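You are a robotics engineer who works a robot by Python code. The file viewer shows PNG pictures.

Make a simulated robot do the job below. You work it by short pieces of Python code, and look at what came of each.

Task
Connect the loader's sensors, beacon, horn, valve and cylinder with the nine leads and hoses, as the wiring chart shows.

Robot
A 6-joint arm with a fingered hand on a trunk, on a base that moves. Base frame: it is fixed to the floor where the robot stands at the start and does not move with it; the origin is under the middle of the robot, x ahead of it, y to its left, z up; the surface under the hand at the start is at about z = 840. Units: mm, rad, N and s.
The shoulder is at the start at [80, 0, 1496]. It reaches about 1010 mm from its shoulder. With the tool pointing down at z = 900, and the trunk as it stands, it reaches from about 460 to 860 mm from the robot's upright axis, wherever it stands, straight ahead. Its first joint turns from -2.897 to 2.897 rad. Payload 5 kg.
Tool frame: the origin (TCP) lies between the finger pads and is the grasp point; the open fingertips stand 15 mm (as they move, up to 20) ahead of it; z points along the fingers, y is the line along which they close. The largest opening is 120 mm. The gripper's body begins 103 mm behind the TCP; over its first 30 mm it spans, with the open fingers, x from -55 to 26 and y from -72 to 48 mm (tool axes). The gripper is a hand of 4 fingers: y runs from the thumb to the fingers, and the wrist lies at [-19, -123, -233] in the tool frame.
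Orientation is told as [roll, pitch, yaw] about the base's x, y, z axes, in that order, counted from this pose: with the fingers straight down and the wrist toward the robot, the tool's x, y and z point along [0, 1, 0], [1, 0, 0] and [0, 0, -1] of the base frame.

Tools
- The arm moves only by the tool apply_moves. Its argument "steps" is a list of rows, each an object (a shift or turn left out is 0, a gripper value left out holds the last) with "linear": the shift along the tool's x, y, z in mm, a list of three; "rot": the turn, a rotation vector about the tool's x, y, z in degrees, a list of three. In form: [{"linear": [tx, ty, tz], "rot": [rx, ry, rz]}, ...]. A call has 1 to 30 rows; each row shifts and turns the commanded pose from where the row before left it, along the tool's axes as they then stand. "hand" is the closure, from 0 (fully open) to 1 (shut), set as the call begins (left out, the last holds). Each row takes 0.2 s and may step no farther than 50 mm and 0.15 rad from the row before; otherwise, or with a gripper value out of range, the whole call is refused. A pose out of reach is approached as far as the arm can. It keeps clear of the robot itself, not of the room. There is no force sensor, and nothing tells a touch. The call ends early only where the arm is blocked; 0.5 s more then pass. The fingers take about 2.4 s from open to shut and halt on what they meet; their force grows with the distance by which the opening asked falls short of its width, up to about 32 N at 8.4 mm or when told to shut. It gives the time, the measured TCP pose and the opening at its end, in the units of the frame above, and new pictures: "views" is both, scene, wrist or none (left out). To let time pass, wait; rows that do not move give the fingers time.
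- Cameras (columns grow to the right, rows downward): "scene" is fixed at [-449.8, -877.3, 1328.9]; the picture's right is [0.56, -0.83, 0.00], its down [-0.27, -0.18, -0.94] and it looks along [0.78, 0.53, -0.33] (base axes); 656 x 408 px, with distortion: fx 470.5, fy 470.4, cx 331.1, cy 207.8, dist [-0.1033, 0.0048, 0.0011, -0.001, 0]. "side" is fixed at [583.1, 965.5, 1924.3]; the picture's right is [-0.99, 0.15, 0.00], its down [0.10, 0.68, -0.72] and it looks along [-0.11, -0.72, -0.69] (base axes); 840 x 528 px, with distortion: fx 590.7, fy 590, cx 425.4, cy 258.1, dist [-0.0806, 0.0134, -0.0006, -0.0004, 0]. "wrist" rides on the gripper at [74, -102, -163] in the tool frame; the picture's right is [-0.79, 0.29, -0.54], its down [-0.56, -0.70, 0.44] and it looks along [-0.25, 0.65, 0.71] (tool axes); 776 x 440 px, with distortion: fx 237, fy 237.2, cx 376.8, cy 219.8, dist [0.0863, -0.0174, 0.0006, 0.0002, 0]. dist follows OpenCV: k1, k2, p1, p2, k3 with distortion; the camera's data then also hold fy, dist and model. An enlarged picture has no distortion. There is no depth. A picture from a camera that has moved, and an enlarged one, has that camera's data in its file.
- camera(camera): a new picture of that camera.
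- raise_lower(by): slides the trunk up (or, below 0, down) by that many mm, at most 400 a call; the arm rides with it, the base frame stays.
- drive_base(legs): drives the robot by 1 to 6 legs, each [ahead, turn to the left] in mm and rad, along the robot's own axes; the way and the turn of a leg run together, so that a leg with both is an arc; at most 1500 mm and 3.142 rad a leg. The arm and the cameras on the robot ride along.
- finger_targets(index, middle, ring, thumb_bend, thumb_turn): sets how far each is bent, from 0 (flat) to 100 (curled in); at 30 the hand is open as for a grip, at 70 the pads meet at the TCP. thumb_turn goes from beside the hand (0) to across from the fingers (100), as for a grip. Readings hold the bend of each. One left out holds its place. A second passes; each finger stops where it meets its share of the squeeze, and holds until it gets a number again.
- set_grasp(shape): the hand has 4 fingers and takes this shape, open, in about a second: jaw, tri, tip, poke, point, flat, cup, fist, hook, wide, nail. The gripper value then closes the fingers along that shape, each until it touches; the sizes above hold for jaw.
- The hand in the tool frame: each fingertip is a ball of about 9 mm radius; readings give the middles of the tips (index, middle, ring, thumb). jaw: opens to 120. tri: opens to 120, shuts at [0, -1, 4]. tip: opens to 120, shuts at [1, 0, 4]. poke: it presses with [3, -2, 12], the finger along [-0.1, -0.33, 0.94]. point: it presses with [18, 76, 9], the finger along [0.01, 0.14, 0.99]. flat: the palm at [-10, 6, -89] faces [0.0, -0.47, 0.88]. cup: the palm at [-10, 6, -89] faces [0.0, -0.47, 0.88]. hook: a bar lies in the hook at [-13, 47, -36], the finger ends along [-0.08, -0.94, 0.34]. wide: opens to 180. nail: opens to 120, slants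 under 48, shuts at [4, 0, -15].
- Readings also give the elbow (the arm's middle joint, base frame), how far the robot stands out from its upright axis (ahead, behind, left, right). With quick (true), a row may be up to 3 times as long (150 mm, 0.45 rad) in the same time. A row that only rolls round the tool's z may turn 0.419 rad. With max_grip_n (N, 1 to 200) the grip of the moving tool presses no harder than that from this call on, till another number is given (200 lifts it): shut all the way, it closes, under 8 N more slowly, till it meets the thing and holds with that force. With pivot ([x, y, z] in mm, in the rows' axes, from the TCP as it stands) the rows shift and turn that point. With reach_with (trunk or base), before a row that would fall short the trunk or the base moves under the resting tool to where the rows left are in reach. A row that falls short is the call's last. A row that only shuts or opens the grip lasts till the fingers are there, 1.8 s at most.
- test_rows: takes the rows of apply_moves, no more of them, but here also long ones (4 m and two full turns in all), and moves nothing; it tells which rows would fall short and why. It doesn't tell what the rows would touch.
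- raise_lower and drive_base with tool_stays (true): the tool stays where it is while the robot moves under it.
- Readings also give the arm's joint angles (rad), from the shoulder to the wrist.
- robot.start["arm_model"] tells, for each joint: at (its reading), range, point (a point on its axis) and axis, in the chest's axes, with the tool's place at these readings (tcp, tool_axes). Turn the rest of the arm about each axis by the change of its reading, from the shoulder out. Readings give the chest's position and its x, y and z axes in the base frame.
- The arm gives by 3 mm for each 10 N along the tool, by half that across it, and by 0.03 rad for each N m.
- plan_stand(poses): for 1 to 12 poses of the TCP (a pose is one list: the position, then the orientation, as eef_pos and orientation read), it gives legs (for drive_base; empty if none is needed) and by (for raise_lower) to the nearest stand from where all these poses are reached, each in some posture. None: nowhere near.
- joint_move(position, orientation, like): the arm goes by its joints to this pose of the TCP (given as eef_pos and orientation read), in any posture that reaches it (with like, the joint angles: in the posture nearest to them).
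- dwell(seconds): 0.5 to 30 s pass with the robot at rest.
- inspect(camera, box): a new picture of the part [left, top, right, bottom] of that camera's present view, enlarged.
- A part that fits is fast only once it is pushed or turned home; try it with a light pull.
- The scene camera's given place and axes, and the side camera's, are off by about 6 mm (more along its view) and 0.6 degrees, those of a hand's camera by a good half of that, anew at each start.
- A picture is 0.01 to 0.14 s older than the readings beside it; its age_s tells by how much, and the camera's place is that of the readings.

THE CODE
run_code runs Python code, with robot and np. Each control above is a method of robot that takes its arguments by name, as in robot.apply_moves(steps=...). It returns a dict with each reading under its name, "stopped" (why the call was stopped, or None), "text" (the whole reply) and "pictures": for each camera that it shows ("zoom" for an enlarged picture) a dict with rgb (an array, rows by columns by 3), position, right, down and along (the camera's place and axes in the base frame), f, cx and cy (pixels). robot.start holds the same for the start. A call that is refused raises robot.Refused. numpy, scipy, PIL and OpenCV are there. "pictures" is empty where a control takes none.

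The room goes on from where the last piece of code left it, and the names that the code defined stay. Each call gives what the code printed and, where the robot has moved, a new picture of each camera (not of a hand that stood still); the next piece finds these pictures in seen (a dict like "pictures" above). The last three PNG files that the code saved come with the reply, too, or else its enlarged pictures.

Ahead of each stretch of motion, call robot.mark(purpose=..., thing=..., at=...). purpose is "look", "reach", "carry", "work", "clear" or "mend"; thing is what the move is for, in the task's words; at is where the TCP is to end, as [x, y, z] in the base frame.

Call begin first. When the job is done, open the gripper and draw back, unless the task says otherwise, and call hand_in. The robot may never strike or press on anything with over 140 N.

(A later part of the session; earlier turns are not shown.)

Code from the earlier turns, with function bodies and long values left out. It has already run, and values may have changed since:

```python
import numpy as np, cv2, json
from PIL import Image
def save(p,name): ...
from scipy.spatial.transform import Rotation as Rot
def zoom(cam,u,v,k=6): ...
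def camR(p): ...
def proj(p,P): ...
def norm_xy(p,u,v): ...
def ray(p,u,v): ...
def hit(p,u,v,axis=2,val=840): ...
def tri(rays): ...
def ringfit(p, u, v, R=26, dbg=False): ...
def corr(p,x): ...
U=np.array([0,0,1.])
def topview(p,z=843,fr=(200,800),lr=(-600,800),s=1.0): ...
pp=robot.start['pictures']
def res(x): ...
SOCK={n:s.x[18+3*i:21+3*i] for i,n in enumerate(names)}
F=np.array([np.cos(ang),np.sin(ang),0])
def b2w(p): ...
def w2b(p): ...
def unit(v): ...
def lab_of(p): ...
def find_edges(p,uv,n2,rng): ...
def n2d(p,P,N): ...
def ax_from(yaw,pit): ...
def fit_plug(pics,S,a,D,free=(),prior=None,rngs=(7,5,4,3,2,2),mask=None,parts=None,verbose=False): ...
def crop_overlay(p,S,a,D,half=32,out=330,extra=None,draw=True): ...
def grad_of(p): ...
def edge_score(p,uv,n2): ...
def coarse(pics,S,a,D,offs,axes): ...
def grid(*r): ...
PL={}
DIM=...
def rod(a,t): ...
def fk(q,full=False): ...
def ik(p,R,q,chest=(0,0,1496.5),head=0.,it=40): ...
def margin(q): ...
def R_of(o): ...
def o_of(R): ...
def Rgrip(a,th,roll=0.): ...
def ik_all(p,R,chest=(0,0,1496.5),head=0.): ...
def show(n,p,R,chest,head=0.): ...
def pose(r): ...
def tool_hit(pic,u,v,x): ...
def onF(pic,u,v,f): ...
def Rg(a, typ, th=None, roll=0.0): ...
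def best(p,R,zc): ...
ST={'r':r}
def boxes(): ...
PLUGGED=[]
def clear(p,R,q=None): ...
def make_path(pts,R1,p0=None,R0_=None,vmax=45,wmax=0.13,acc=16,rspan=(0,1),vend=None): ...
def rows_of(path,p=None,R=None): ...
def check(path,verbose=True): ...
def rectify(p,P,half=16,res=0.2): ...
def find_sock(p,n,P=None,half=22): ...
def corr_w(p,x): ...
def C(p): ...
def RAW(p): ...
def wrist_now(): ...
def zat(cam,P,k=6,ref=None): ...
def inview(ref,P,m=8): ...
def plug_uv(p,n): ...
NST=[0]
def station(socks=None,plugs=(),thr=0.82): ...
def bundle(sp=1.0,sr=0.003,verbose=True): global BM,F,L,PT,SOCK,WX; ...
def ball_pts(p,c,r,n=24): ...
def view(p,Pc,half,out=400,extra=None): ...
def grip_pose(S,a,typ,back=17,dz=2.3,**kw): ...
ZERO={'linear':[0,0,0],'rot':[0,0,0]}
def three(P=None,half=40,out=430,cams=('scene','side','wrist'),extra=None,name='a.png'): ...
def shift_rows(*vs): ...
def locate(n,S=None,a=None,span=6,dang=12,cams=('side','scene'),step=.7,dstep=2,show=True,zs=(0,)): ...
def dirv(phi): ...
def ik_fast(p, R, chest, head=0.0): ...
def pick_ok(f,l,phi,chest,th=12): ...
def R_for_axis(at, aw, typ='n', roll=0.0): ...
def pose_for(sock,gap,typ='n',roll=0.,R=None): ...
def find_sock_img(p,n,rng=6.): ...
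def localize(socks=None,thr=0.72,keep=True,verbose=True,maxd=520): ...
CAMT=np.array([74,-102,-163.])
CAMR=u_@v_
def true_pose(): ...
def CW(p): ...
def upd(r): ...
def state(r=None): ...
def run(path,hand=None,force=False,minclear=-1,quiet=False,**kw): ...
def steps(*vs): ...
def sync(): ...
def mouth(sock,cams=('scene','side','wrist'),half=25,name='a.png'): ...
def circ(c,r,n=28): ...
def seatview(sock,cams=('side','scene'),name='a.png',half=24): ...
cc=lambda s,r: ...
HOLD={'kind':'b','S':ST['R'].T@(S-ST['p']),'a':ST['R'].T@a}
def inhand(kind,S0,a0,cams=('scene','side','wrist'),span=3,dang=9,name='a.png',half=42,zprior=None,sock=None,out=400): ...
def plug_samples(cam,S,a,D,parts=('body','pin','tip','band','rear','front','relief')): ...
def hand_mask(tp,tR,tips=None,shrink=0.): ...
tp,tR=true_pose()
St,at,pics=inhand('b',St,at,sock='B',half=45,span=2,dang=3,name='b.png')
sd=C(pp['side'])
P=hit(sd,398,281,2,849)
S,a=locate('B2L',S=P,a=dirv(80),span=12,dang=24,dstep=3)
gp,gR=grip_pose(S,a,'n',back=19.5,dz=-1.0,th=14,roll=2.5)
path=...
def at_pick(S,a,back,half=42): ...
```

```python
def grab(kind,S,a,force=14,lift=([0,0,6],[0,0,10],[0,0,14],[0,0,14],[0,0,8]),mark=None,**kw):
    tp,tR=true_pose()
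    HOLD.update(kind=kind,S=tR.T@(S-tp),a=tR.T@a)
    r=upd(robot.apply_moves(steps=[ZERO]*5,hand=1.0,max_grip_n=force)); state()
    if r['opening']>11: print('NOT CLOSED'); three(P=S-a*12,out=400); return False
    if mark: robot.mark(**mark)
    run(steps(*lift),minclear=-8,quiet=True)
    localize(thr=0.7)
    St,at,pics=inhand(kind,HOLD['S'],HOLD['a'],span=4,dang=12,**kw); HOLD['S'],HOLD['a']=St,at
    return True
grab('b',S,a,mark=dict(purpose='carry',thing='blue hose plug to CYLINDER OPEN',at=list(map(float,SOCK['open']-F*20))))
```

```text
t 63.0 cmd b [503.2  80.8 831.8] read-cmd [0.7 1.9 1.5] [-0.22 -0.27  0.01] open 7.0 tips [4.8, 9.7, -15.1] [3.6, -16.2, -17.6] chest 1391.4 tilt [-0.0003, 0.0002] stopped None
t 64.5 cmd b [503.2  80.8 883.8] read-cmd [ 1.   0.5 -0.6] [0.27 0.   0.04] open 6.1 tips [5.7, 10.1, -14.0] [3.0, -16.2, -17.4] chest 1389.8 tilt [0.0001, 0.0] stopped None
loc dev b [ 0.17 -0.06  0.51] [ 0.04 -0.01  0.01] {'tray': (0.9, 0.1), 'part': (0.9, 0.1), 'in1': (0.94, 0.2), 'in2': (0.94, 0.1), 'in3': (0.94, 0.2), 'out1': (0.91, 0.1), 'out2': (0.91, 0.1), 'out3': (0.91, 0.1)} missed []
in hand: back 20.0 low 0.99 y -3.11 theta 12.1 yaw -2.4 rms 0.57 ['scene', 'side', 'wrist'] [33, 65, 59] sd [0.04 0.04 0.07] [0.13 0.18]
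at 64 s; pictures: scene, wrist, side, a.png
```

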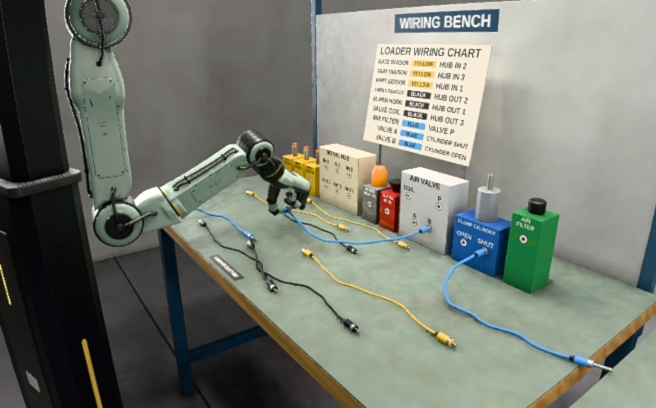

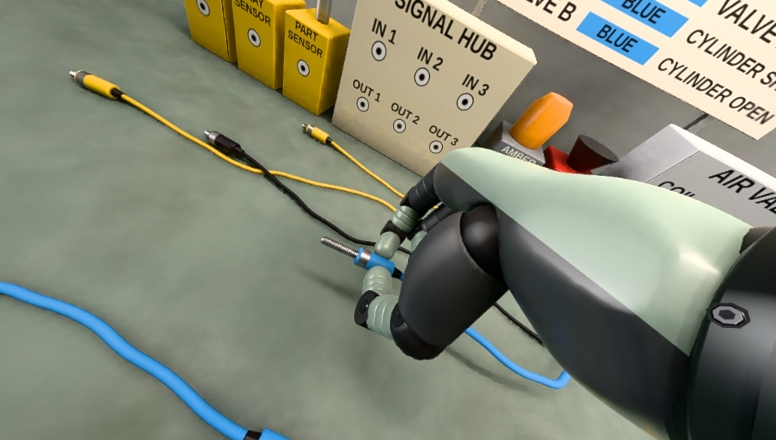

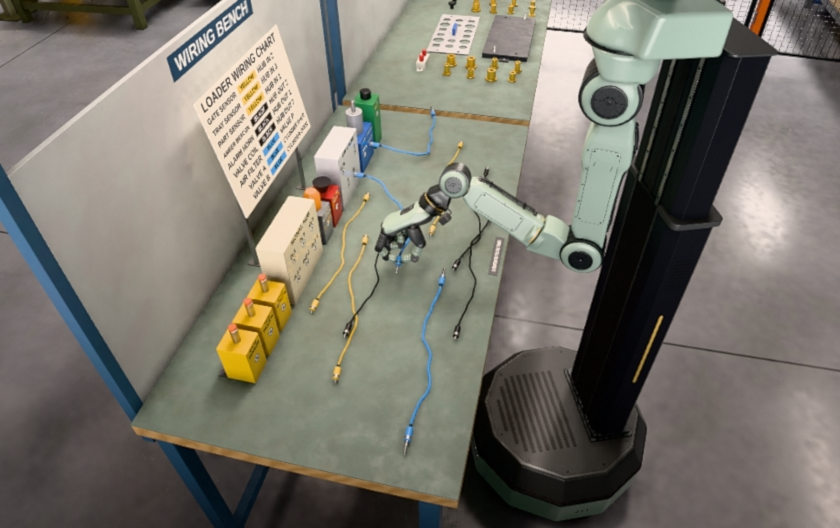

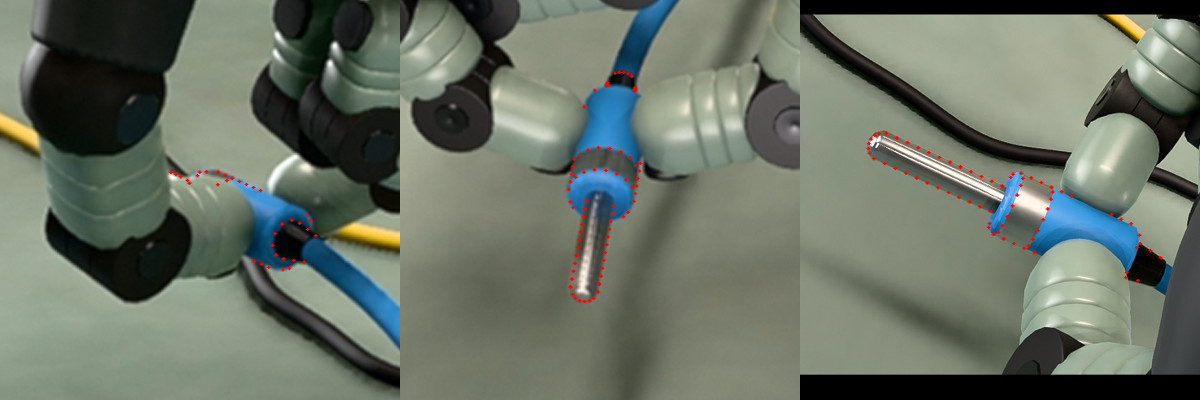

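```python
sync()
p1,R1=pose_for('open',26)
print(w2b(p1))
path=make_path([b2w([575,-40,905]),b2w([620,-160,925]),b2w([630,-260,930]),b2w([640,-335,905]),p1],R1,vmax=40,rspan=(0.,0.6))
r=run(path,hand=1.0,max_grip_n=22)
Z_,ob=localize(thr=0.5)
St,at,pics=inhand('b',HOLD['S'],HOLD['a'],sock='open',half=50,dang=12)
```

```text
true-cmd [ 0.23 -0.31 -1.16] [ 0.18 -0.02  0.02]
[ 646.31757201 -358.29705876  881.67394803]
21 rows; ik True margin 0.28 maxdq 0.12 clear [(27.5, 'plug_shut', 'iDIP'), (36.4, 'valve', 'cam'), (46.2, 'table', 'itip'), (47.8, 'plug_B', 'tIP')] qend [ 0.85  0.51  1.32 -0.51 -1.38  1.19]
t 69.2 cmd b [ 646.3 -358.3  881.7] read-cmd [-0.8  0.5  1.3] [-0.17  0.04  0.14] open 4.6 tips [5.7, 10.1, -14.0] [4.8, -15.6, -17.6] chest 1389.8 tilt [0.0, -0.0001] stopped None
loc dev b [-1.25 -0.26 -0.43] [-0.01 -0.01  0.  ] {'P': (0.88, 0.1), 'open': (0.8, 0.2), 'filter': (0.76, 0.1)} missed []
in hand: back 20.9 low 2.54 y -3.15 theta 8.1 yaw 2.0 rms 0.54 ['side', 'wrist'] [35, 60] sd [0.06 0.1  0.15] [0.26 0.33]
  tip-socket b [-27.38  -3.75   3.57] shoulder [-57.02  -1.53   1.5 ] axis L -4.3 U 4.0 deg
at 70 s; pictures: scene, wrist, side, a.png
```

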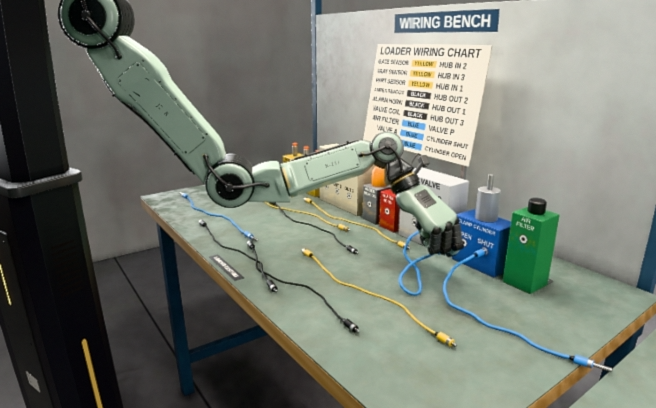

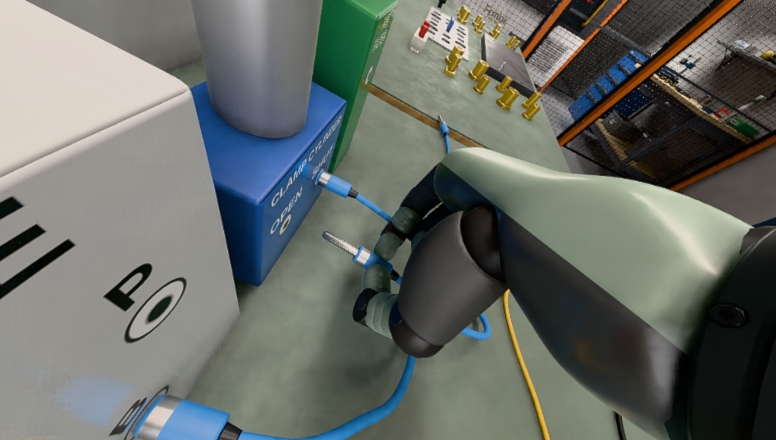

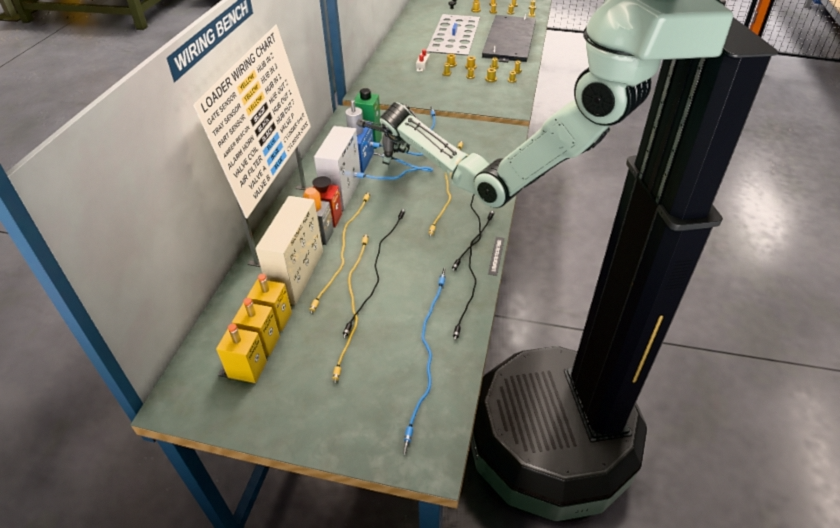

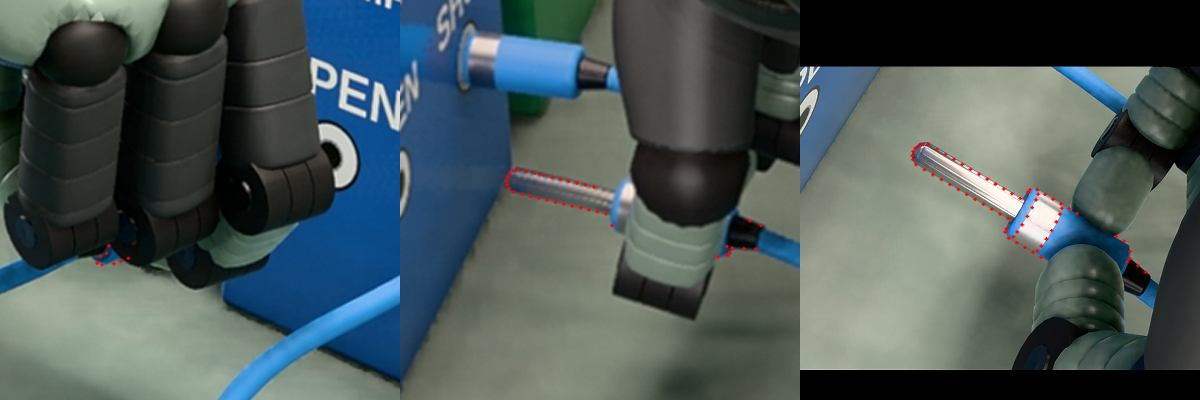

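```python
def use_cmd():
    w=wrist_now(); NST[0]+=1; M=camR(w).T; u_,_,v_=np.linalg.svd(M); M=u_@v_
    ST['dev'][NST[0]]=np.r_[ST['p']+ST['R']@CAMT-w['position'],Rot.from_matrix(ST['R']@CAMR@M.T).as_rotvec()]
def side_check(sock,cam='side'):
    S,a=ST['plugw']; D=DIM[HOLD['kind']]; q=C(zat(cam,S)); tp,tR=true_pose(); mk=hand_mask(tp,tR); v=unit(S-q['position'])
    mk2=lambda q,P: mk(q,P)&(P@F<SOCK['out2']@F-0.3)
    if mk2(q,plug_samples(q,S,a,D)[0]).sum()<8: print(cam,'hidden'); return q,None
    S2,a2,d,info=fit_plug([q],S,a,D,rngs=(4,3,2,1.5),mask=mk2,prior=lambda s,b:np.r_[(s-S)@v/0.1,(s-S)/2,(b-a)/0.01])
    print(' ',cam,'tip-socket',w2b(S2+a2*D['Lp']-SOCK[sock]).round(2),'shift',w2b(S2-S).round(2),'rms',info['rms'].round(2),info['n'])
    return q,(S2,a2)
def mouth_check(sock,low,lowsd=0.4,half=36):
    Z_,ob=localize(thr=0.6)
    if len(ob)<2: use_cmd(); print('pose from command')
    else: tp,tR=true_pose(); print('true-cmd',w2b(tp-ST['p']).round(2))
    St,at,pics=inhand(HOLD['kind'],HOLD['S'],HOLD['a'],sock=sock,cams=('wrist',) if HOLD['a'][0]>0 else ('scene','side','wrist'),span=1.5,dang=6,zprior=(low,lowsd))
    S,a=ST['plugw']; D=DIM[HOLD['kind']]; tp,tR=true_pose(); mk=hand_mask(tp,tR); ims=[]
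    for cam in ('scene','side'):
        q,f=side_check(sock,cam); S2,a2=f if f else (S,a)
        P,N,tg=plug_samples(q,S2,a2,D); m=mk(q,P); ims.append(view(q,S+a*(D['Lp']-D['Lb']+14)/2,half,400,np.vstack([P[m],SOCK[sock]])))
    q=pics[-1]; P,N,tg=plug_samples(q,S,a,D); ims.append(view(q,S+a*(D['Lp']-D['Lb']+14)/2,half,400,P[mk(q,P)]))
    Image.fromarray(np.hstack(ims)).save('a.png')
    return St,at
HOLD['S'],HOLD['a']=St,at; sync()
p1,R1=pose_for('open',2.0)
robot.mark(purpose='work',thing='blue hose plug into CYLINDER OPEN',at=list(map(float,p1+F*32)))
r=run(make_path([p1-F*10,p1],R1,vmax=11,acc=6,rspan=(0.,0.6)))
St,at=mouth_check('open',2.3)
```

```text
true-cmd [-2.19 -0.03  1.61] [-0.11  0.03  0.15]
4 rows; ik True margin 0.62 maxdq 0.06 clear [(2.8, 'plug_shut', 'iDIP'), (24.3, 'valve', 'cam'), (35.7, 'cyl', 'iPIP'), (47.7, 'table', 'itip')] qend [ 0.83  0.59  1.21 -0.51 -1.37  1.12]
t 70.6 cmd b [ 668.5 -358.4  883.3] read-cmd [2.  0.1 2.2] [ 0.11  0.04 -0.35] open 4.5 tips [5.7, 10.1, -14.0] [4.1, -16.2, -15.8] chest 1389.9 tilt [0.0001, -0.0002] stopped None
loc dev b [0. 0. 0.] [0. 0. 0.] {} missed ['P']
pose from command
in hand: back 21.0 low 2.23 y -3.50 theta 7.9 yaw 1.8 rms 0.53 ['wrist'] [53] sd [0.11 0.15 0.27] [0.31 0.46]
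  tip-socket b [-1.88  0.51  0.55] shoulder [-31.68   0.41   0.41] axis L 0.2 U 0.3 deg
scene hidden
  side tip-socket [-1.63  0.42  0.94] shift [ 0.26 -0.23  0.45] rms 0.43 [37]
at 71 s; pictures: scene, wrist, side, a.png
```

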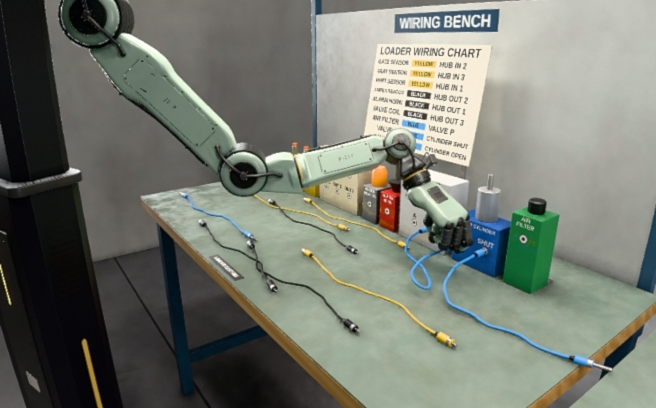

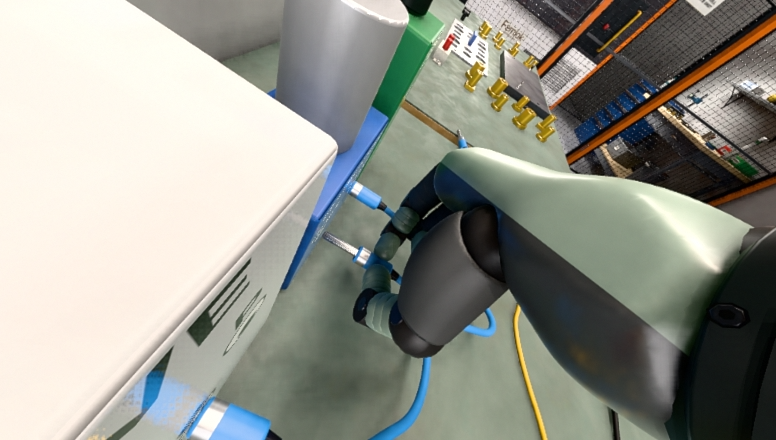

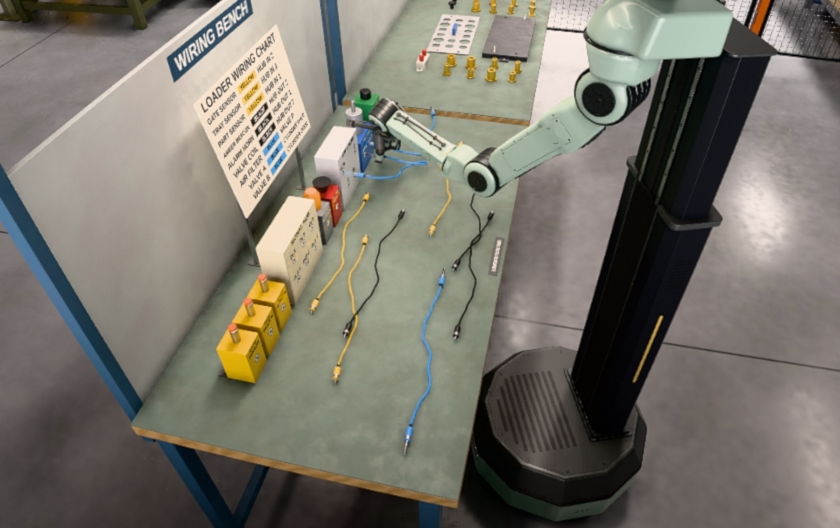

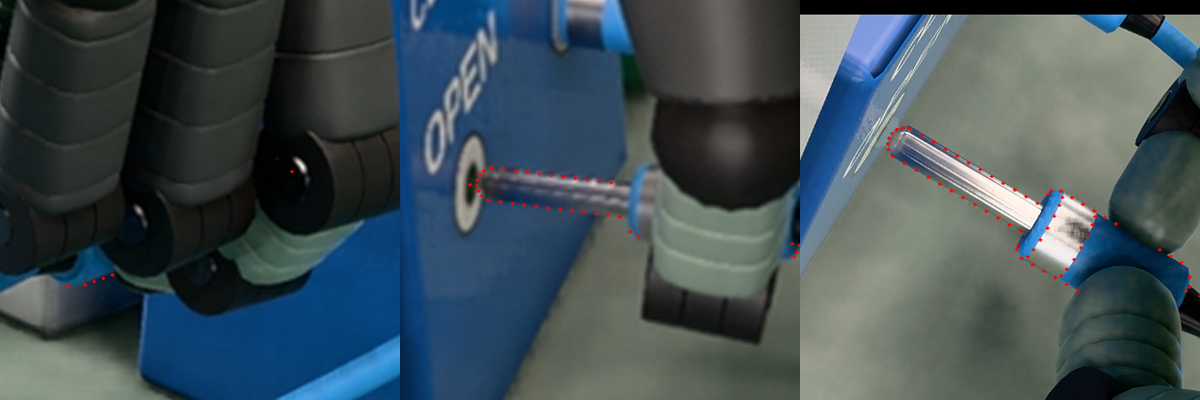

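```python
r=run(steps([2,-0.3,-0.9],[5,0,0],[7,0,-0.2],[7,0,-0.2],[6,0,0],[4,0,0],[3,0,0],[2.4,0,0]),minclear=-8)
seatview('open')
```

```text
8 rows; ik True margin 0.64 maxdq 0.04 clear [(-3.3, 'plug_shut', 'iDIP'), (-0.7, 'cyl', 'iPIP'), (7.3, 'rod', 'iPIP'), (21.9, 'valve', 'cam')] qend [ 0.81  0.69  1.02 -0.53 -1.31  1.18]
t 72.7 cmd b [ 704.9 -358.7  882. ] read-cmd [-3.7 -0.3  2.1] [-0.11 -0.31 -0.46] open 4.7 tips [6.3, 9.8, -13.5] [1.0, -15.5, -17.1] chest 1390.2 tilt [-0.001, 0.0002] stopped None
at 73 s; pictures: scene, wrist, side, a.png
```

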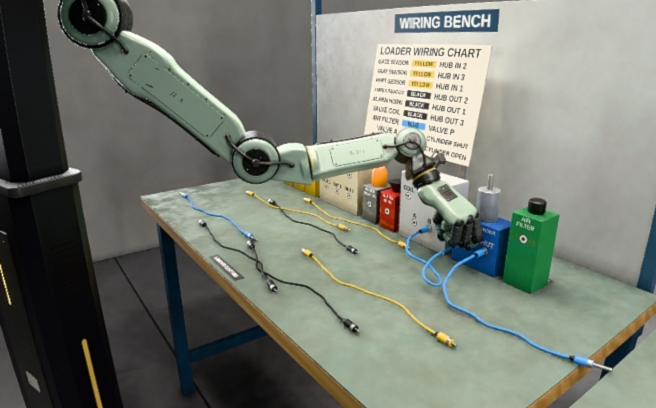

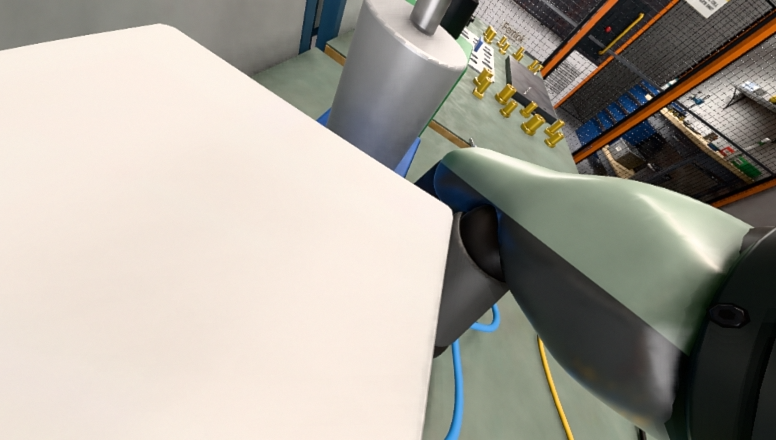

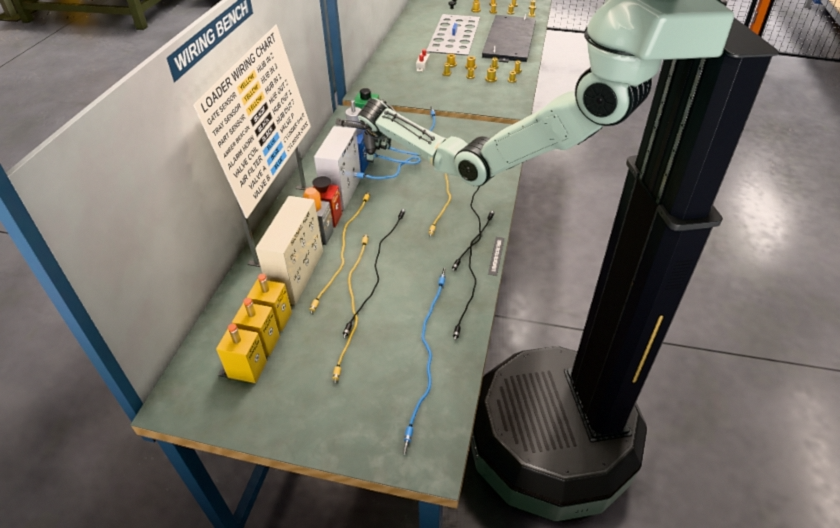

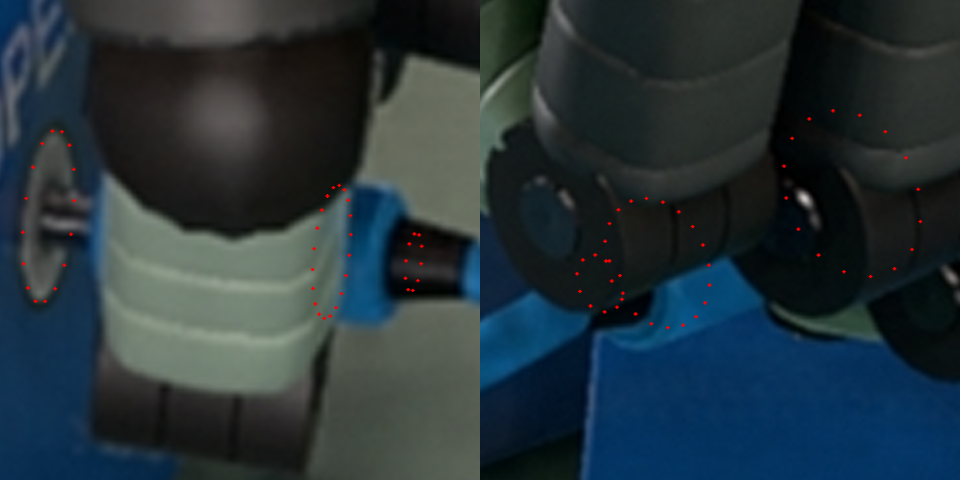

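```python
r=run(steps([2,0,0],[2,0,0]),minclear=-9,quiet=True)
seatview('open')
```

```text
t 73.4 cmd b [ 708.9 -358.7  882. ] read-cmd [-3.8 -0.1  1.5] [-0.11 -0.19 -0.58] open 4.6 tips [7.4, 9.6, -14.0] [1.0, -15.5, -17.1] chest 1389.9 tilt [-0.0014, 0.0006] stopped None
at 73 s; pictures: scene, wrist, side, a.png
```

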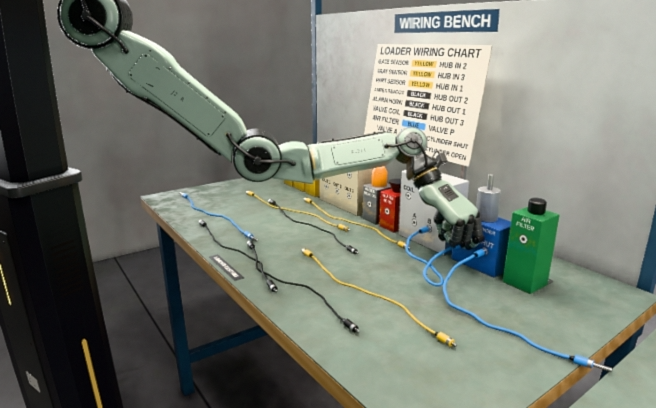

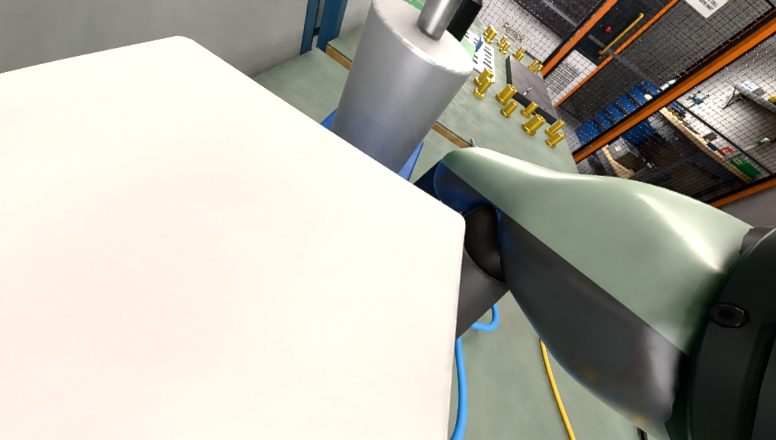

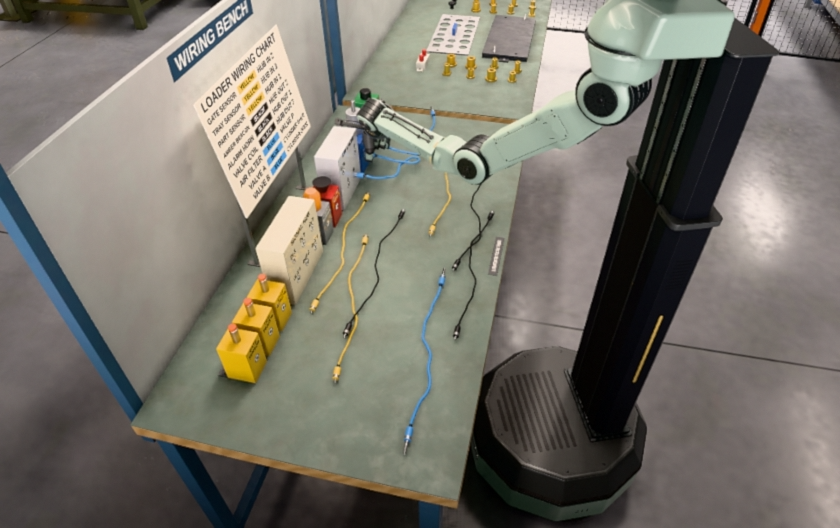

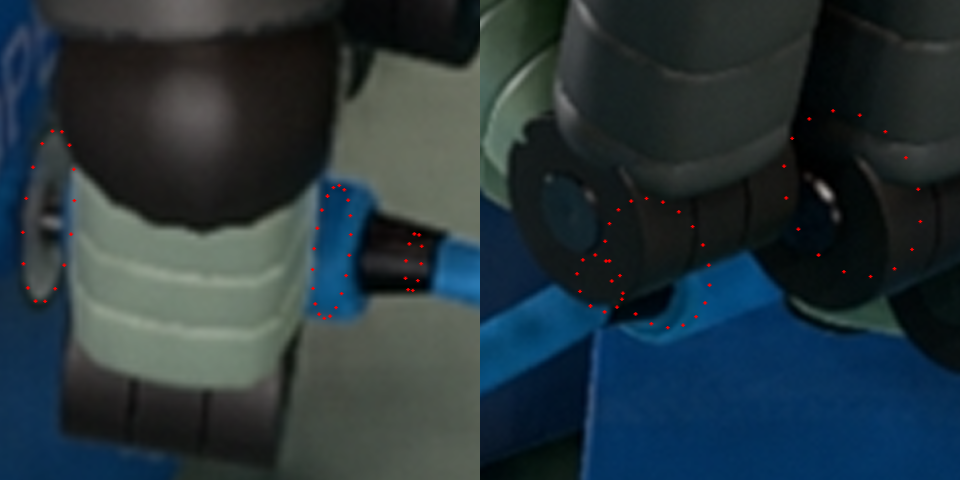

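```python
r=run(steps([1.5,0,0],[1.7,0,0]),minclear=-12,quiet=True)
seatview('open')
```

```text
t 74.2 cmd b [ 712.1 -358.7  882. ] read-cmd [-3.9 -0.2  2.7] [-0.05 -0.13 -0.46] open 4.5 tips [7.2, 9.0, -14.2] [2.2, -16.4, -16.8] chest 1389.9 tilt [-0.0014, 0.0007] stopped None
at 74 s; pictures: scene, wrist, side, a.png
```

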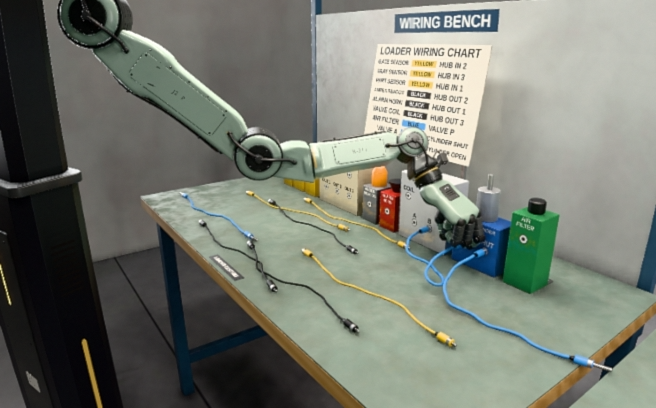

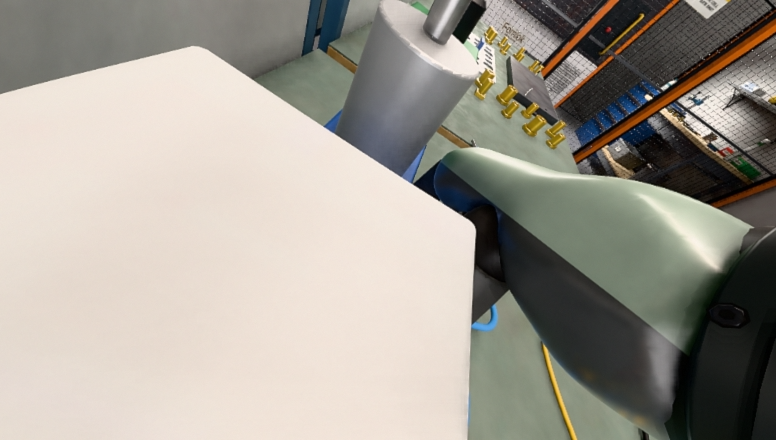

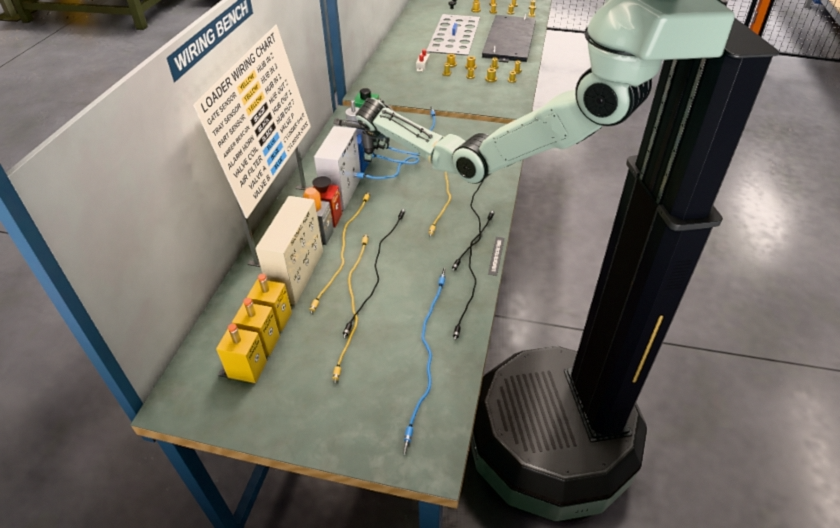

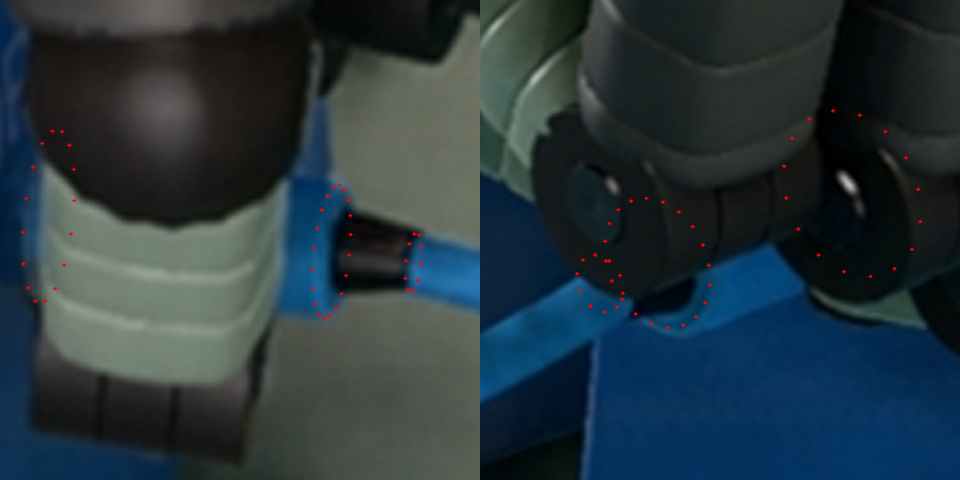

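```python
r=run(steps([-4.3,0,0.5],[-4.2,0,0.5]),minclear=-12,quiet=True)
seatview('open')
S,a=locate('B3R',S=hit(C(pp['scene']),591,363,2,849),a=dirv(-66),span=8,dang=16,zs=(0,-2,-4))
```

```text
t 75.1 cmd b [ 703.6 -358.7  883. ] read-cmd [2.8 0.2 1.1] [-0.17 -0.08 -0.29] open 4.3 tips [7.2, 10.2, -14.0] [5.3, -15.9, -16.5] chest 1390.2 tilt [0.0002, -0.0003] stopped None
B3R score 7.27 S [ 593.1 -741.1  848.7] dir -68.7 pitch -1.4 rms 0.59 [85, 87]
at 75 s; pictures: scene, wrist, side, a.png, loc.png
```

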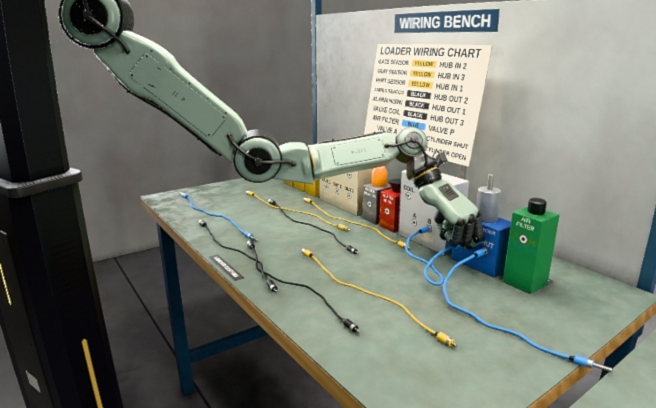

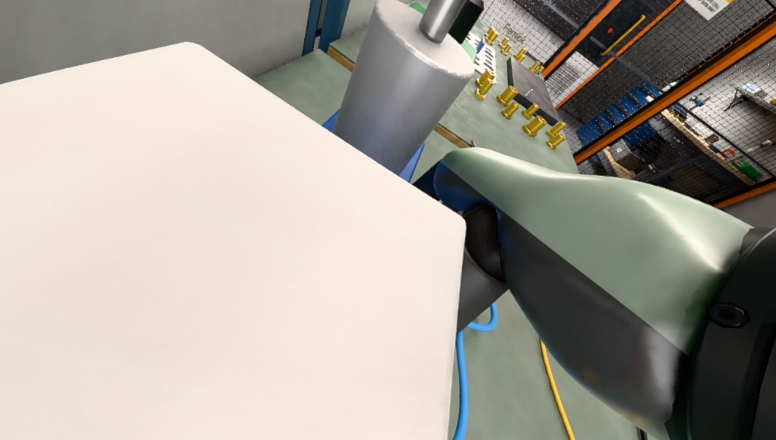

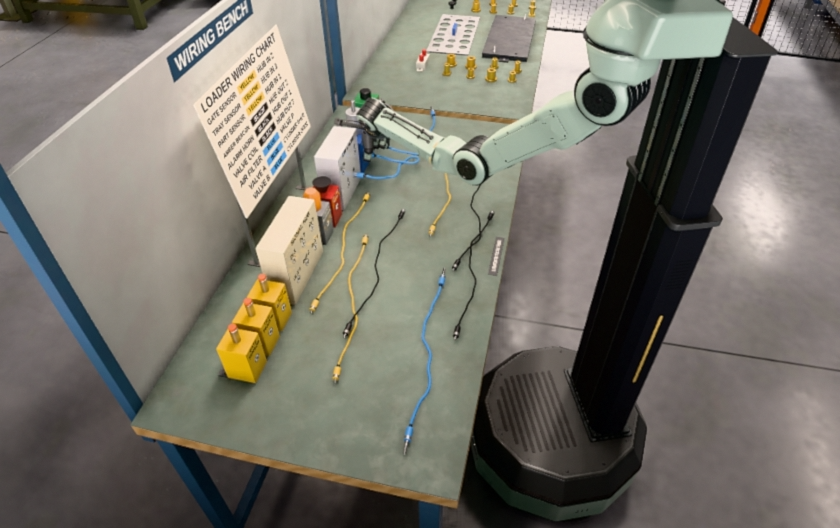

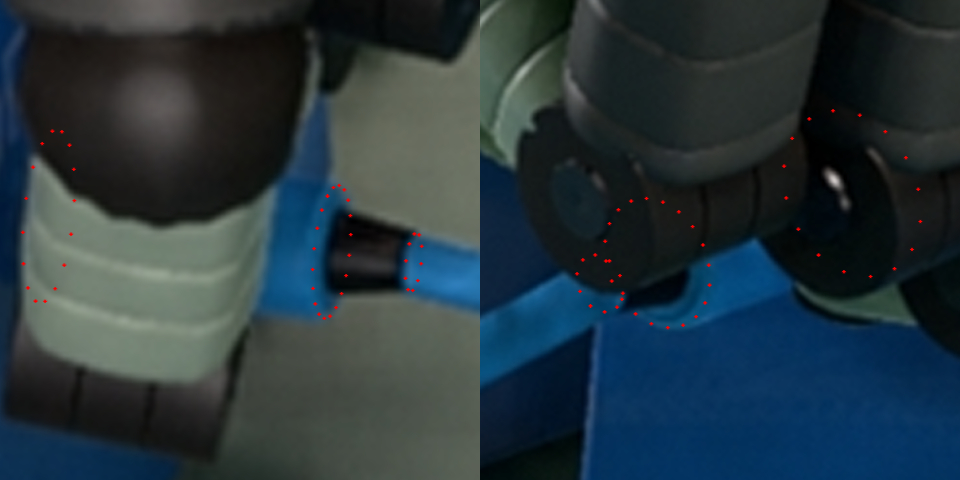

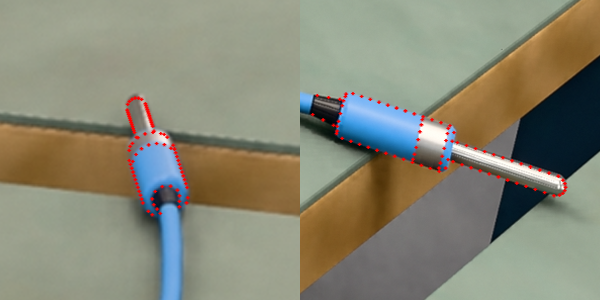

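```python
PLUGGED.append('open')
bundle(sp=1.2,sr=0.002)
S,a=locate('B3R',span=3,dang=4,zs=(0,-1),show=False)
gp,gR=grip_pose(S,a,'n',back=19.5,dz=-1,th=14,roll=2.5)
HOLD_N=dict(kind='b',S=np.array([23.5,-3.5,-11.]),a=unit([1,-.04,.19]))
def ins_pose(sock,gap,roll=0.,H=HOLD_N,typ='n'):
    R=R_for_axis(H['a'],F,typ,roll); return SOCK[sock]-F*gap-R@(H['S']+H['a']*DIM[H['kind']]['Lp']),R
def mg(p,R,chest,head):
    q=ik_fast(p,R,chest,head)
    return -1 if q is None else min(margin(q)[[0,1,3,4,5]].min(),q[2]-0.35,margin(q)[2])
res_=[]
for hd in np.radians(np.arange(-90,1,10)):
  for d in range(100,401,50):
    for zc in (1390,1450):
        ch=np.array([d*np.cos(hd),d*np.sin(hd),zc])
        m=[mg(gp,gR,ch,hd),mg(*ins_pose('A',-30,-10),ch,hd),mg(*ins_pose('A',25,-10),ch,hd)]
        res_.append((round(min(m),2),round(np.degrees(hd)),d,zc,np.round(m,2).tolist(),w2b(ch)[:2].round().tolist()))
for x in sorted([x for x in res_ if x[0]>0.15],key=lambda x:(x[2],-x[0]))[:14]: print(x)
sd=C(pp['side']); sc_=C(pp['scene'])
for z in (250,300,350): print(z,[hit(sd,u,v,2,z).round().tolist() for u,v in [(567,372),(592,440),(625,437),(643,420),(482,378),(475,440),(530,348),(545,505),(645,455)]])
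print('legs',w2b(hit(sd,430,515,2,700)).round(),w2b(hit(sc_,187,392,2,0)).round(),w2b(hit(sd,458,503,2,842)).round())
a_=zoom('side',560,420,2.2); save(a_,'a.png')
```

```text
cost 57.6 n 477 angle -21.201
scene [-4.1 -2.8 -0.2] [ 0.05  0.03 -0.81]
side [-1.1 -0.6 -0.1] [-0.05 -0.25  0.08]
wrist [0.9 1.1 3.1] [ 0.15 -0.21 -0.25]
st 6 [-0.19 -0.64  0.78] [-0.01 -0.03 -0.03]
st 7 [0.4  0.72 0.72] [-0.01 -0.04  0.04]
st 8 [ 0.34  0.   -0.16] [ 0.01  0.   -0.03]
st 9 [-0.61 -0.37  0.22] [ 0.05 -0.01 -0.04]
st 11 [ 0.77 -0.2  -0.44] [-0.07  0.01 -0.04]
st 14 [ 0.66 -0.34  0.88] [ 0.   -0.06 -0.02]
st 15 [-0.15  0.29  0.31] [ 0.03 -0.    0.03]
st 16 [-0.8  -0.24 -0.65] [-0.01 -0.01  0.02]
out2 [723.14 138.68 894.92] gate-shut 858.79 out1-3 119.71 dz 64.91 plug z 846.84
B3R score 7.03 S [ 591.6 -742.6  847.9] dir -73.0 pitch 1.3 rms 0.74 [67, 87]
(np.float64(0.24), -30, 300, 1390, [0.39, 0.24, 0.25], [296.0, -46.0])
(np.float64(0.17), -40, 300, 1450, [0.48, 0.2, 0.17], [284.0, -97.0])
(np.float64(0.34), -30, 350, 1450, [0.34, 0.35, 0.34], [346.0, -54.0])
(np.float64(0.18), -30, 350, 1390, [0.52, 0.23, 0.18], [346.0, -54.0])
(np.float64(0.29), -30, 400, 1450, [0.54, 0.33, 0.29], [395.0, -61.0])
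250 [[-65.0, -136.0, 250.0], [-63.0, 126.0, 250.0], [-170.0, 133.0, 250.0], [-251.0, 85.0, 250.0], [229.0, -158.0, 250.0], [300.0, 67.0, 250.0], [33.0, -257.0, 250.0], [142.0, 304.0, 250.0], [-208.0, 203.0, 250.0]]
300 [[-46.0, -103.0, 300.0], [-43.0, 151.0, 300.0], [-147.0, 158.0, 300.0], [-226.0, 111.0, 300.0], [239.0, -124.0, 300.0], [308.0, 94.0, 300.0], [49.0, -220.0, 300.0], [156.0, 324.0, 300.0], [-184.0, 226.0, 300.0]]
350 [[-26.0, -70.0, 350.0], [-24.0, 176.0, 350.0], [-125.0, 183.0, 350.0], [-201.0, 138.0, 350.0], [250.0, -91.0, 350.0], [317.0, 121.0, 350.0], [66.0, -184.0, 350.0], [169.0, 344.0, 350.0], [-161.0, 248.0, 350.0]]
legs [301. 616. 700.] [301. 593.   0.] [243. 639. 842.]
at 75 s; pictures: a.png
```

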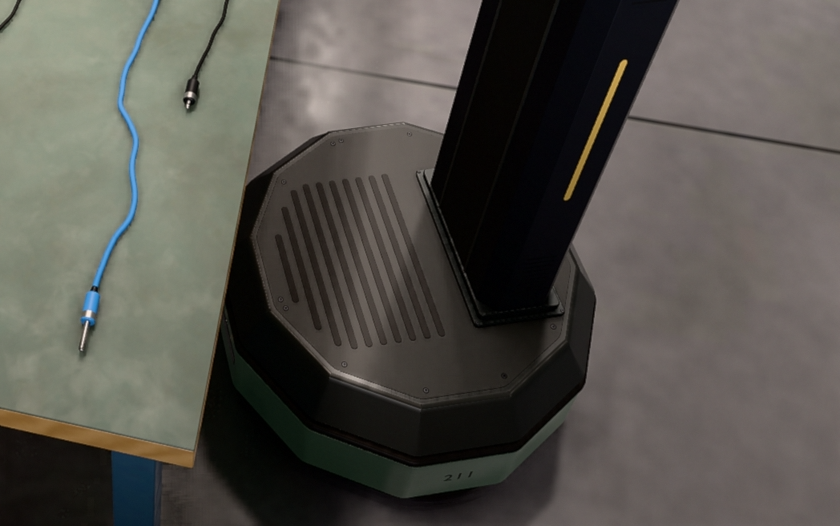

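```python
TZ=839.85
for n in PL: PL[n]=(np.array([*PL[n][0][:2],TZ+7]),PL[n][1])
S,a=locate('B3R',a=dirv(-69),span=3,dang=6,zs=(0,-.5),show=False)
gp,gR=grip_pose(S,a,'n',back=19.5,dz=0.3,th=14,roll=2.5)
def col_clear(xy,hd):
    c=np.array([[-60,135,0],[-60,-135,0],[-185,135,0],[-185,-135,0]])@rod(U,hd).T+[*xy,0]
    return 242-(c@F).max()
res_=[]
for hd in np.radians(np.arange(-100,-19,5)):
  for d in range(150,451,25):
    xy=np.array([d*np.cos(hd),d*np.sin(hd)]); cc=col_clear(xy,hd)
    if cc<25: continue
    best=[]
    for zc in (1330,1390,1450,1510):
        ch=np.r_[xy,zc]; best.append([mg(gp,gR,ch,hd),min(mg(*ins_pose('A',-30,0),ch,hd),mg(*ins_pose('A',25,0),ch,hd))])
    best=np.array(best); j=best.min(1).argmax()
    res_.append((round(float(best[j].min()),2),round(np.degrees(hd)),d,(1330,1390,1450,1510)[j],best.round(2).T.tolist(),w2b(np.r_[xy,0])[:2].round().tolist(),round(cc)))
for x in sorted(res_,key=lambda x:-x[0])[:10]: print(x)
```

```text
B3R score 7.4 S [ 593.2 -741.7  846.8] dir -68.8 pitch -1.3 rms 0.56 [85, 87]
(0.19, -50, 225, 1450, [[0.27, 0.4, 0.24, -1.0], [-0.09, 0.05, 0.19, 0.32]], [197.0, -108.0], 32)
(0.18, -35, 225, 1390, [[0.43, 0.18, -1.0, -1.0], [0.03, 0.18, 0.32, 0.46]], [219.0, -54.0], 50)
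(0.17, -35, 250, 1390, [[0.4, 0.39, -1.0, -1.0], [0.02, 0.17, 0.31, 0.45]], [243.0, -60.0], 25)
(0.15, -55, 225, 1450, [[0.23, 0.36, 0.31, -1.0], [-0.11, 0.02, 0.15, 0.29]], [187.0, -125.0], 30)
(0.15, -30, 250, 1390, [[0.46, 0.15, -1.0, -1.0], [0.07, 0.22, 0.36, 0.51]], [247.0, -38.0], 34)
(0.14, -95, 300, 1450, [[-0.01, 0.13, 0.17, -1.0], [-0.1, 0.01, 0.14, 0.28]], [84.0, -288.0], 45)
(0.13, -95, 325, 1450, [[-0.06, 0.08, 0.26, -1.0], [-0.12, -0.0, 0.13, 0.21]], [91.0, -312.0], 38)
(0.13, -60, 225, 1450, [[0.19, 0.32, 0.35, -1.0], [-0.13, -0.0, 0.13, 0.27]], [175.0, -141.0], 29)
(0.13, -40, 225, 1390, [[0.37, 0.36, -1.0, -1.0], [-0.02, 0.13, 0.28, 0.42]], [213.0, -73.0], 42)
(0.12, -95, 350, 1450, [[-0.11, 0.03, 0.19, -1.0], [-0.14, -0.02, 0.12, 0.11]], [98.0, -336.0], 31)
at 75 s; pictures: 419_zoom.png, 420_zoom.png
```

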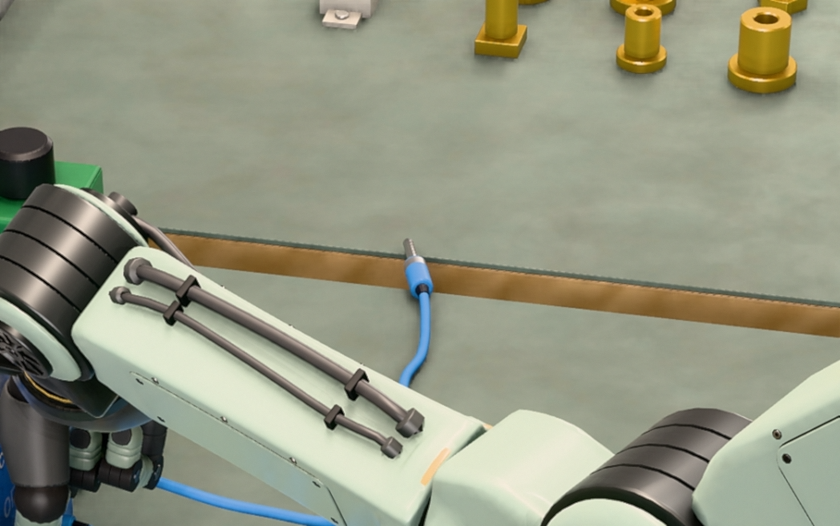

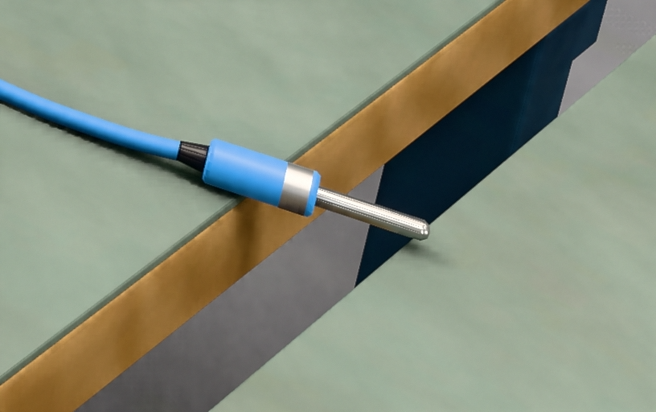

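```python
robot.mark(purpose='clear',thing='blue hose plug in CYLINDER OPEN',at=list(map(float,b2w([610,-350,960]))))
r=upd(robot.apply_moves(steps=[ZERO],hand=0.86)); state()
path=make_path([ST['p']+b2w([-10,1,26]),b2w([610,-350,960])],ST['R'],vmax=36)
r=run(path,hand=0.84,minclear=-6)
seatview('open')
robot.mark(purpose='reach',thing='free plug of the first blue hose',at=list(map(float,gp)))
r=upd(robot.drive_base(legs=[[0,float(np.radians(-45))],[230,0]])); print(r['text'])
ST['p'],ST['R']=ST['pr'].copy(),ST['Rr'].copy()
print(w2b(ST['p']),w2b(ST['chest']))
```

```text
t 76.6 cmd b [ 703.5 -359.   883. ] read-cmd [2.1 0.8 0.4] [-0.23 -0.08 -0.29] open 19.4 tips [4.4, 17.9, -15.2] [2.8, -18.9, -15.8] chest 1390.2 tilt [0.0, -0.0002] stopped None
6 rows; ik True margin 0.39 maxdq 0.15 clear [(3.6, 'cyl', 'iPIP'), (5.0, 'plug_shut', 'iDIP'), (5.8, 'plug_open', 'ttip'), (21.6, 'rod', 'iPIP')] qend [ 0.86  0.5   1.59 -0.48 -1.62  0.95]
t 78.3 cmd b [ 610. -350.  960.] read-cmd [0.2 0.5 1.2] [-0.22 -0.2  -0.29] open 19.4 tips [4.0, 19.2, -14.9] [2.3, -19.9, -16.0] chest 1390.3 tilt [0.0, -0.0002] stopped None
t: 82.4
eef_pos: [85.9, -865.5, 958.9]
orientation: [0.141, -0.004, -2.704]
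opening: 19.4
shape: nail
bend: [72.0, 93.0, 95.0, 48.0, 100.0]
fingertips: [[4.0, 19.2, -14.9], [-12.2, -4.4, -55.9], [-32.6, -8.3, -65.7], [2.3, -19.9, -16.0]]
joint angles: [0.86, 0.506, 0.0, 1.585, -0.487, -1.618, 0.956]
elbow: [201.3, -451.3, 1052.3]
trunk travel left (down, up): [-670.0, 170.0]
robot x, y, heading: [159.7, -160.8, -0.792]
stands out: [550.0, 296.0, 338.0, 616.0]
chest position: [163.2, -165.5, 1390.6]
chest axes: [[0.7029, -0.7113, -0.0027], [0.7113, 0.7029, 0.0002], [0.0018, -0.002, 1.0]]
[ 393.08086843 -775.85855082  958.9       ] [ 212.00511631  -95.28022175 1390.6       ]
at 82 s; pictures: scene, wrist, side, a.png
```

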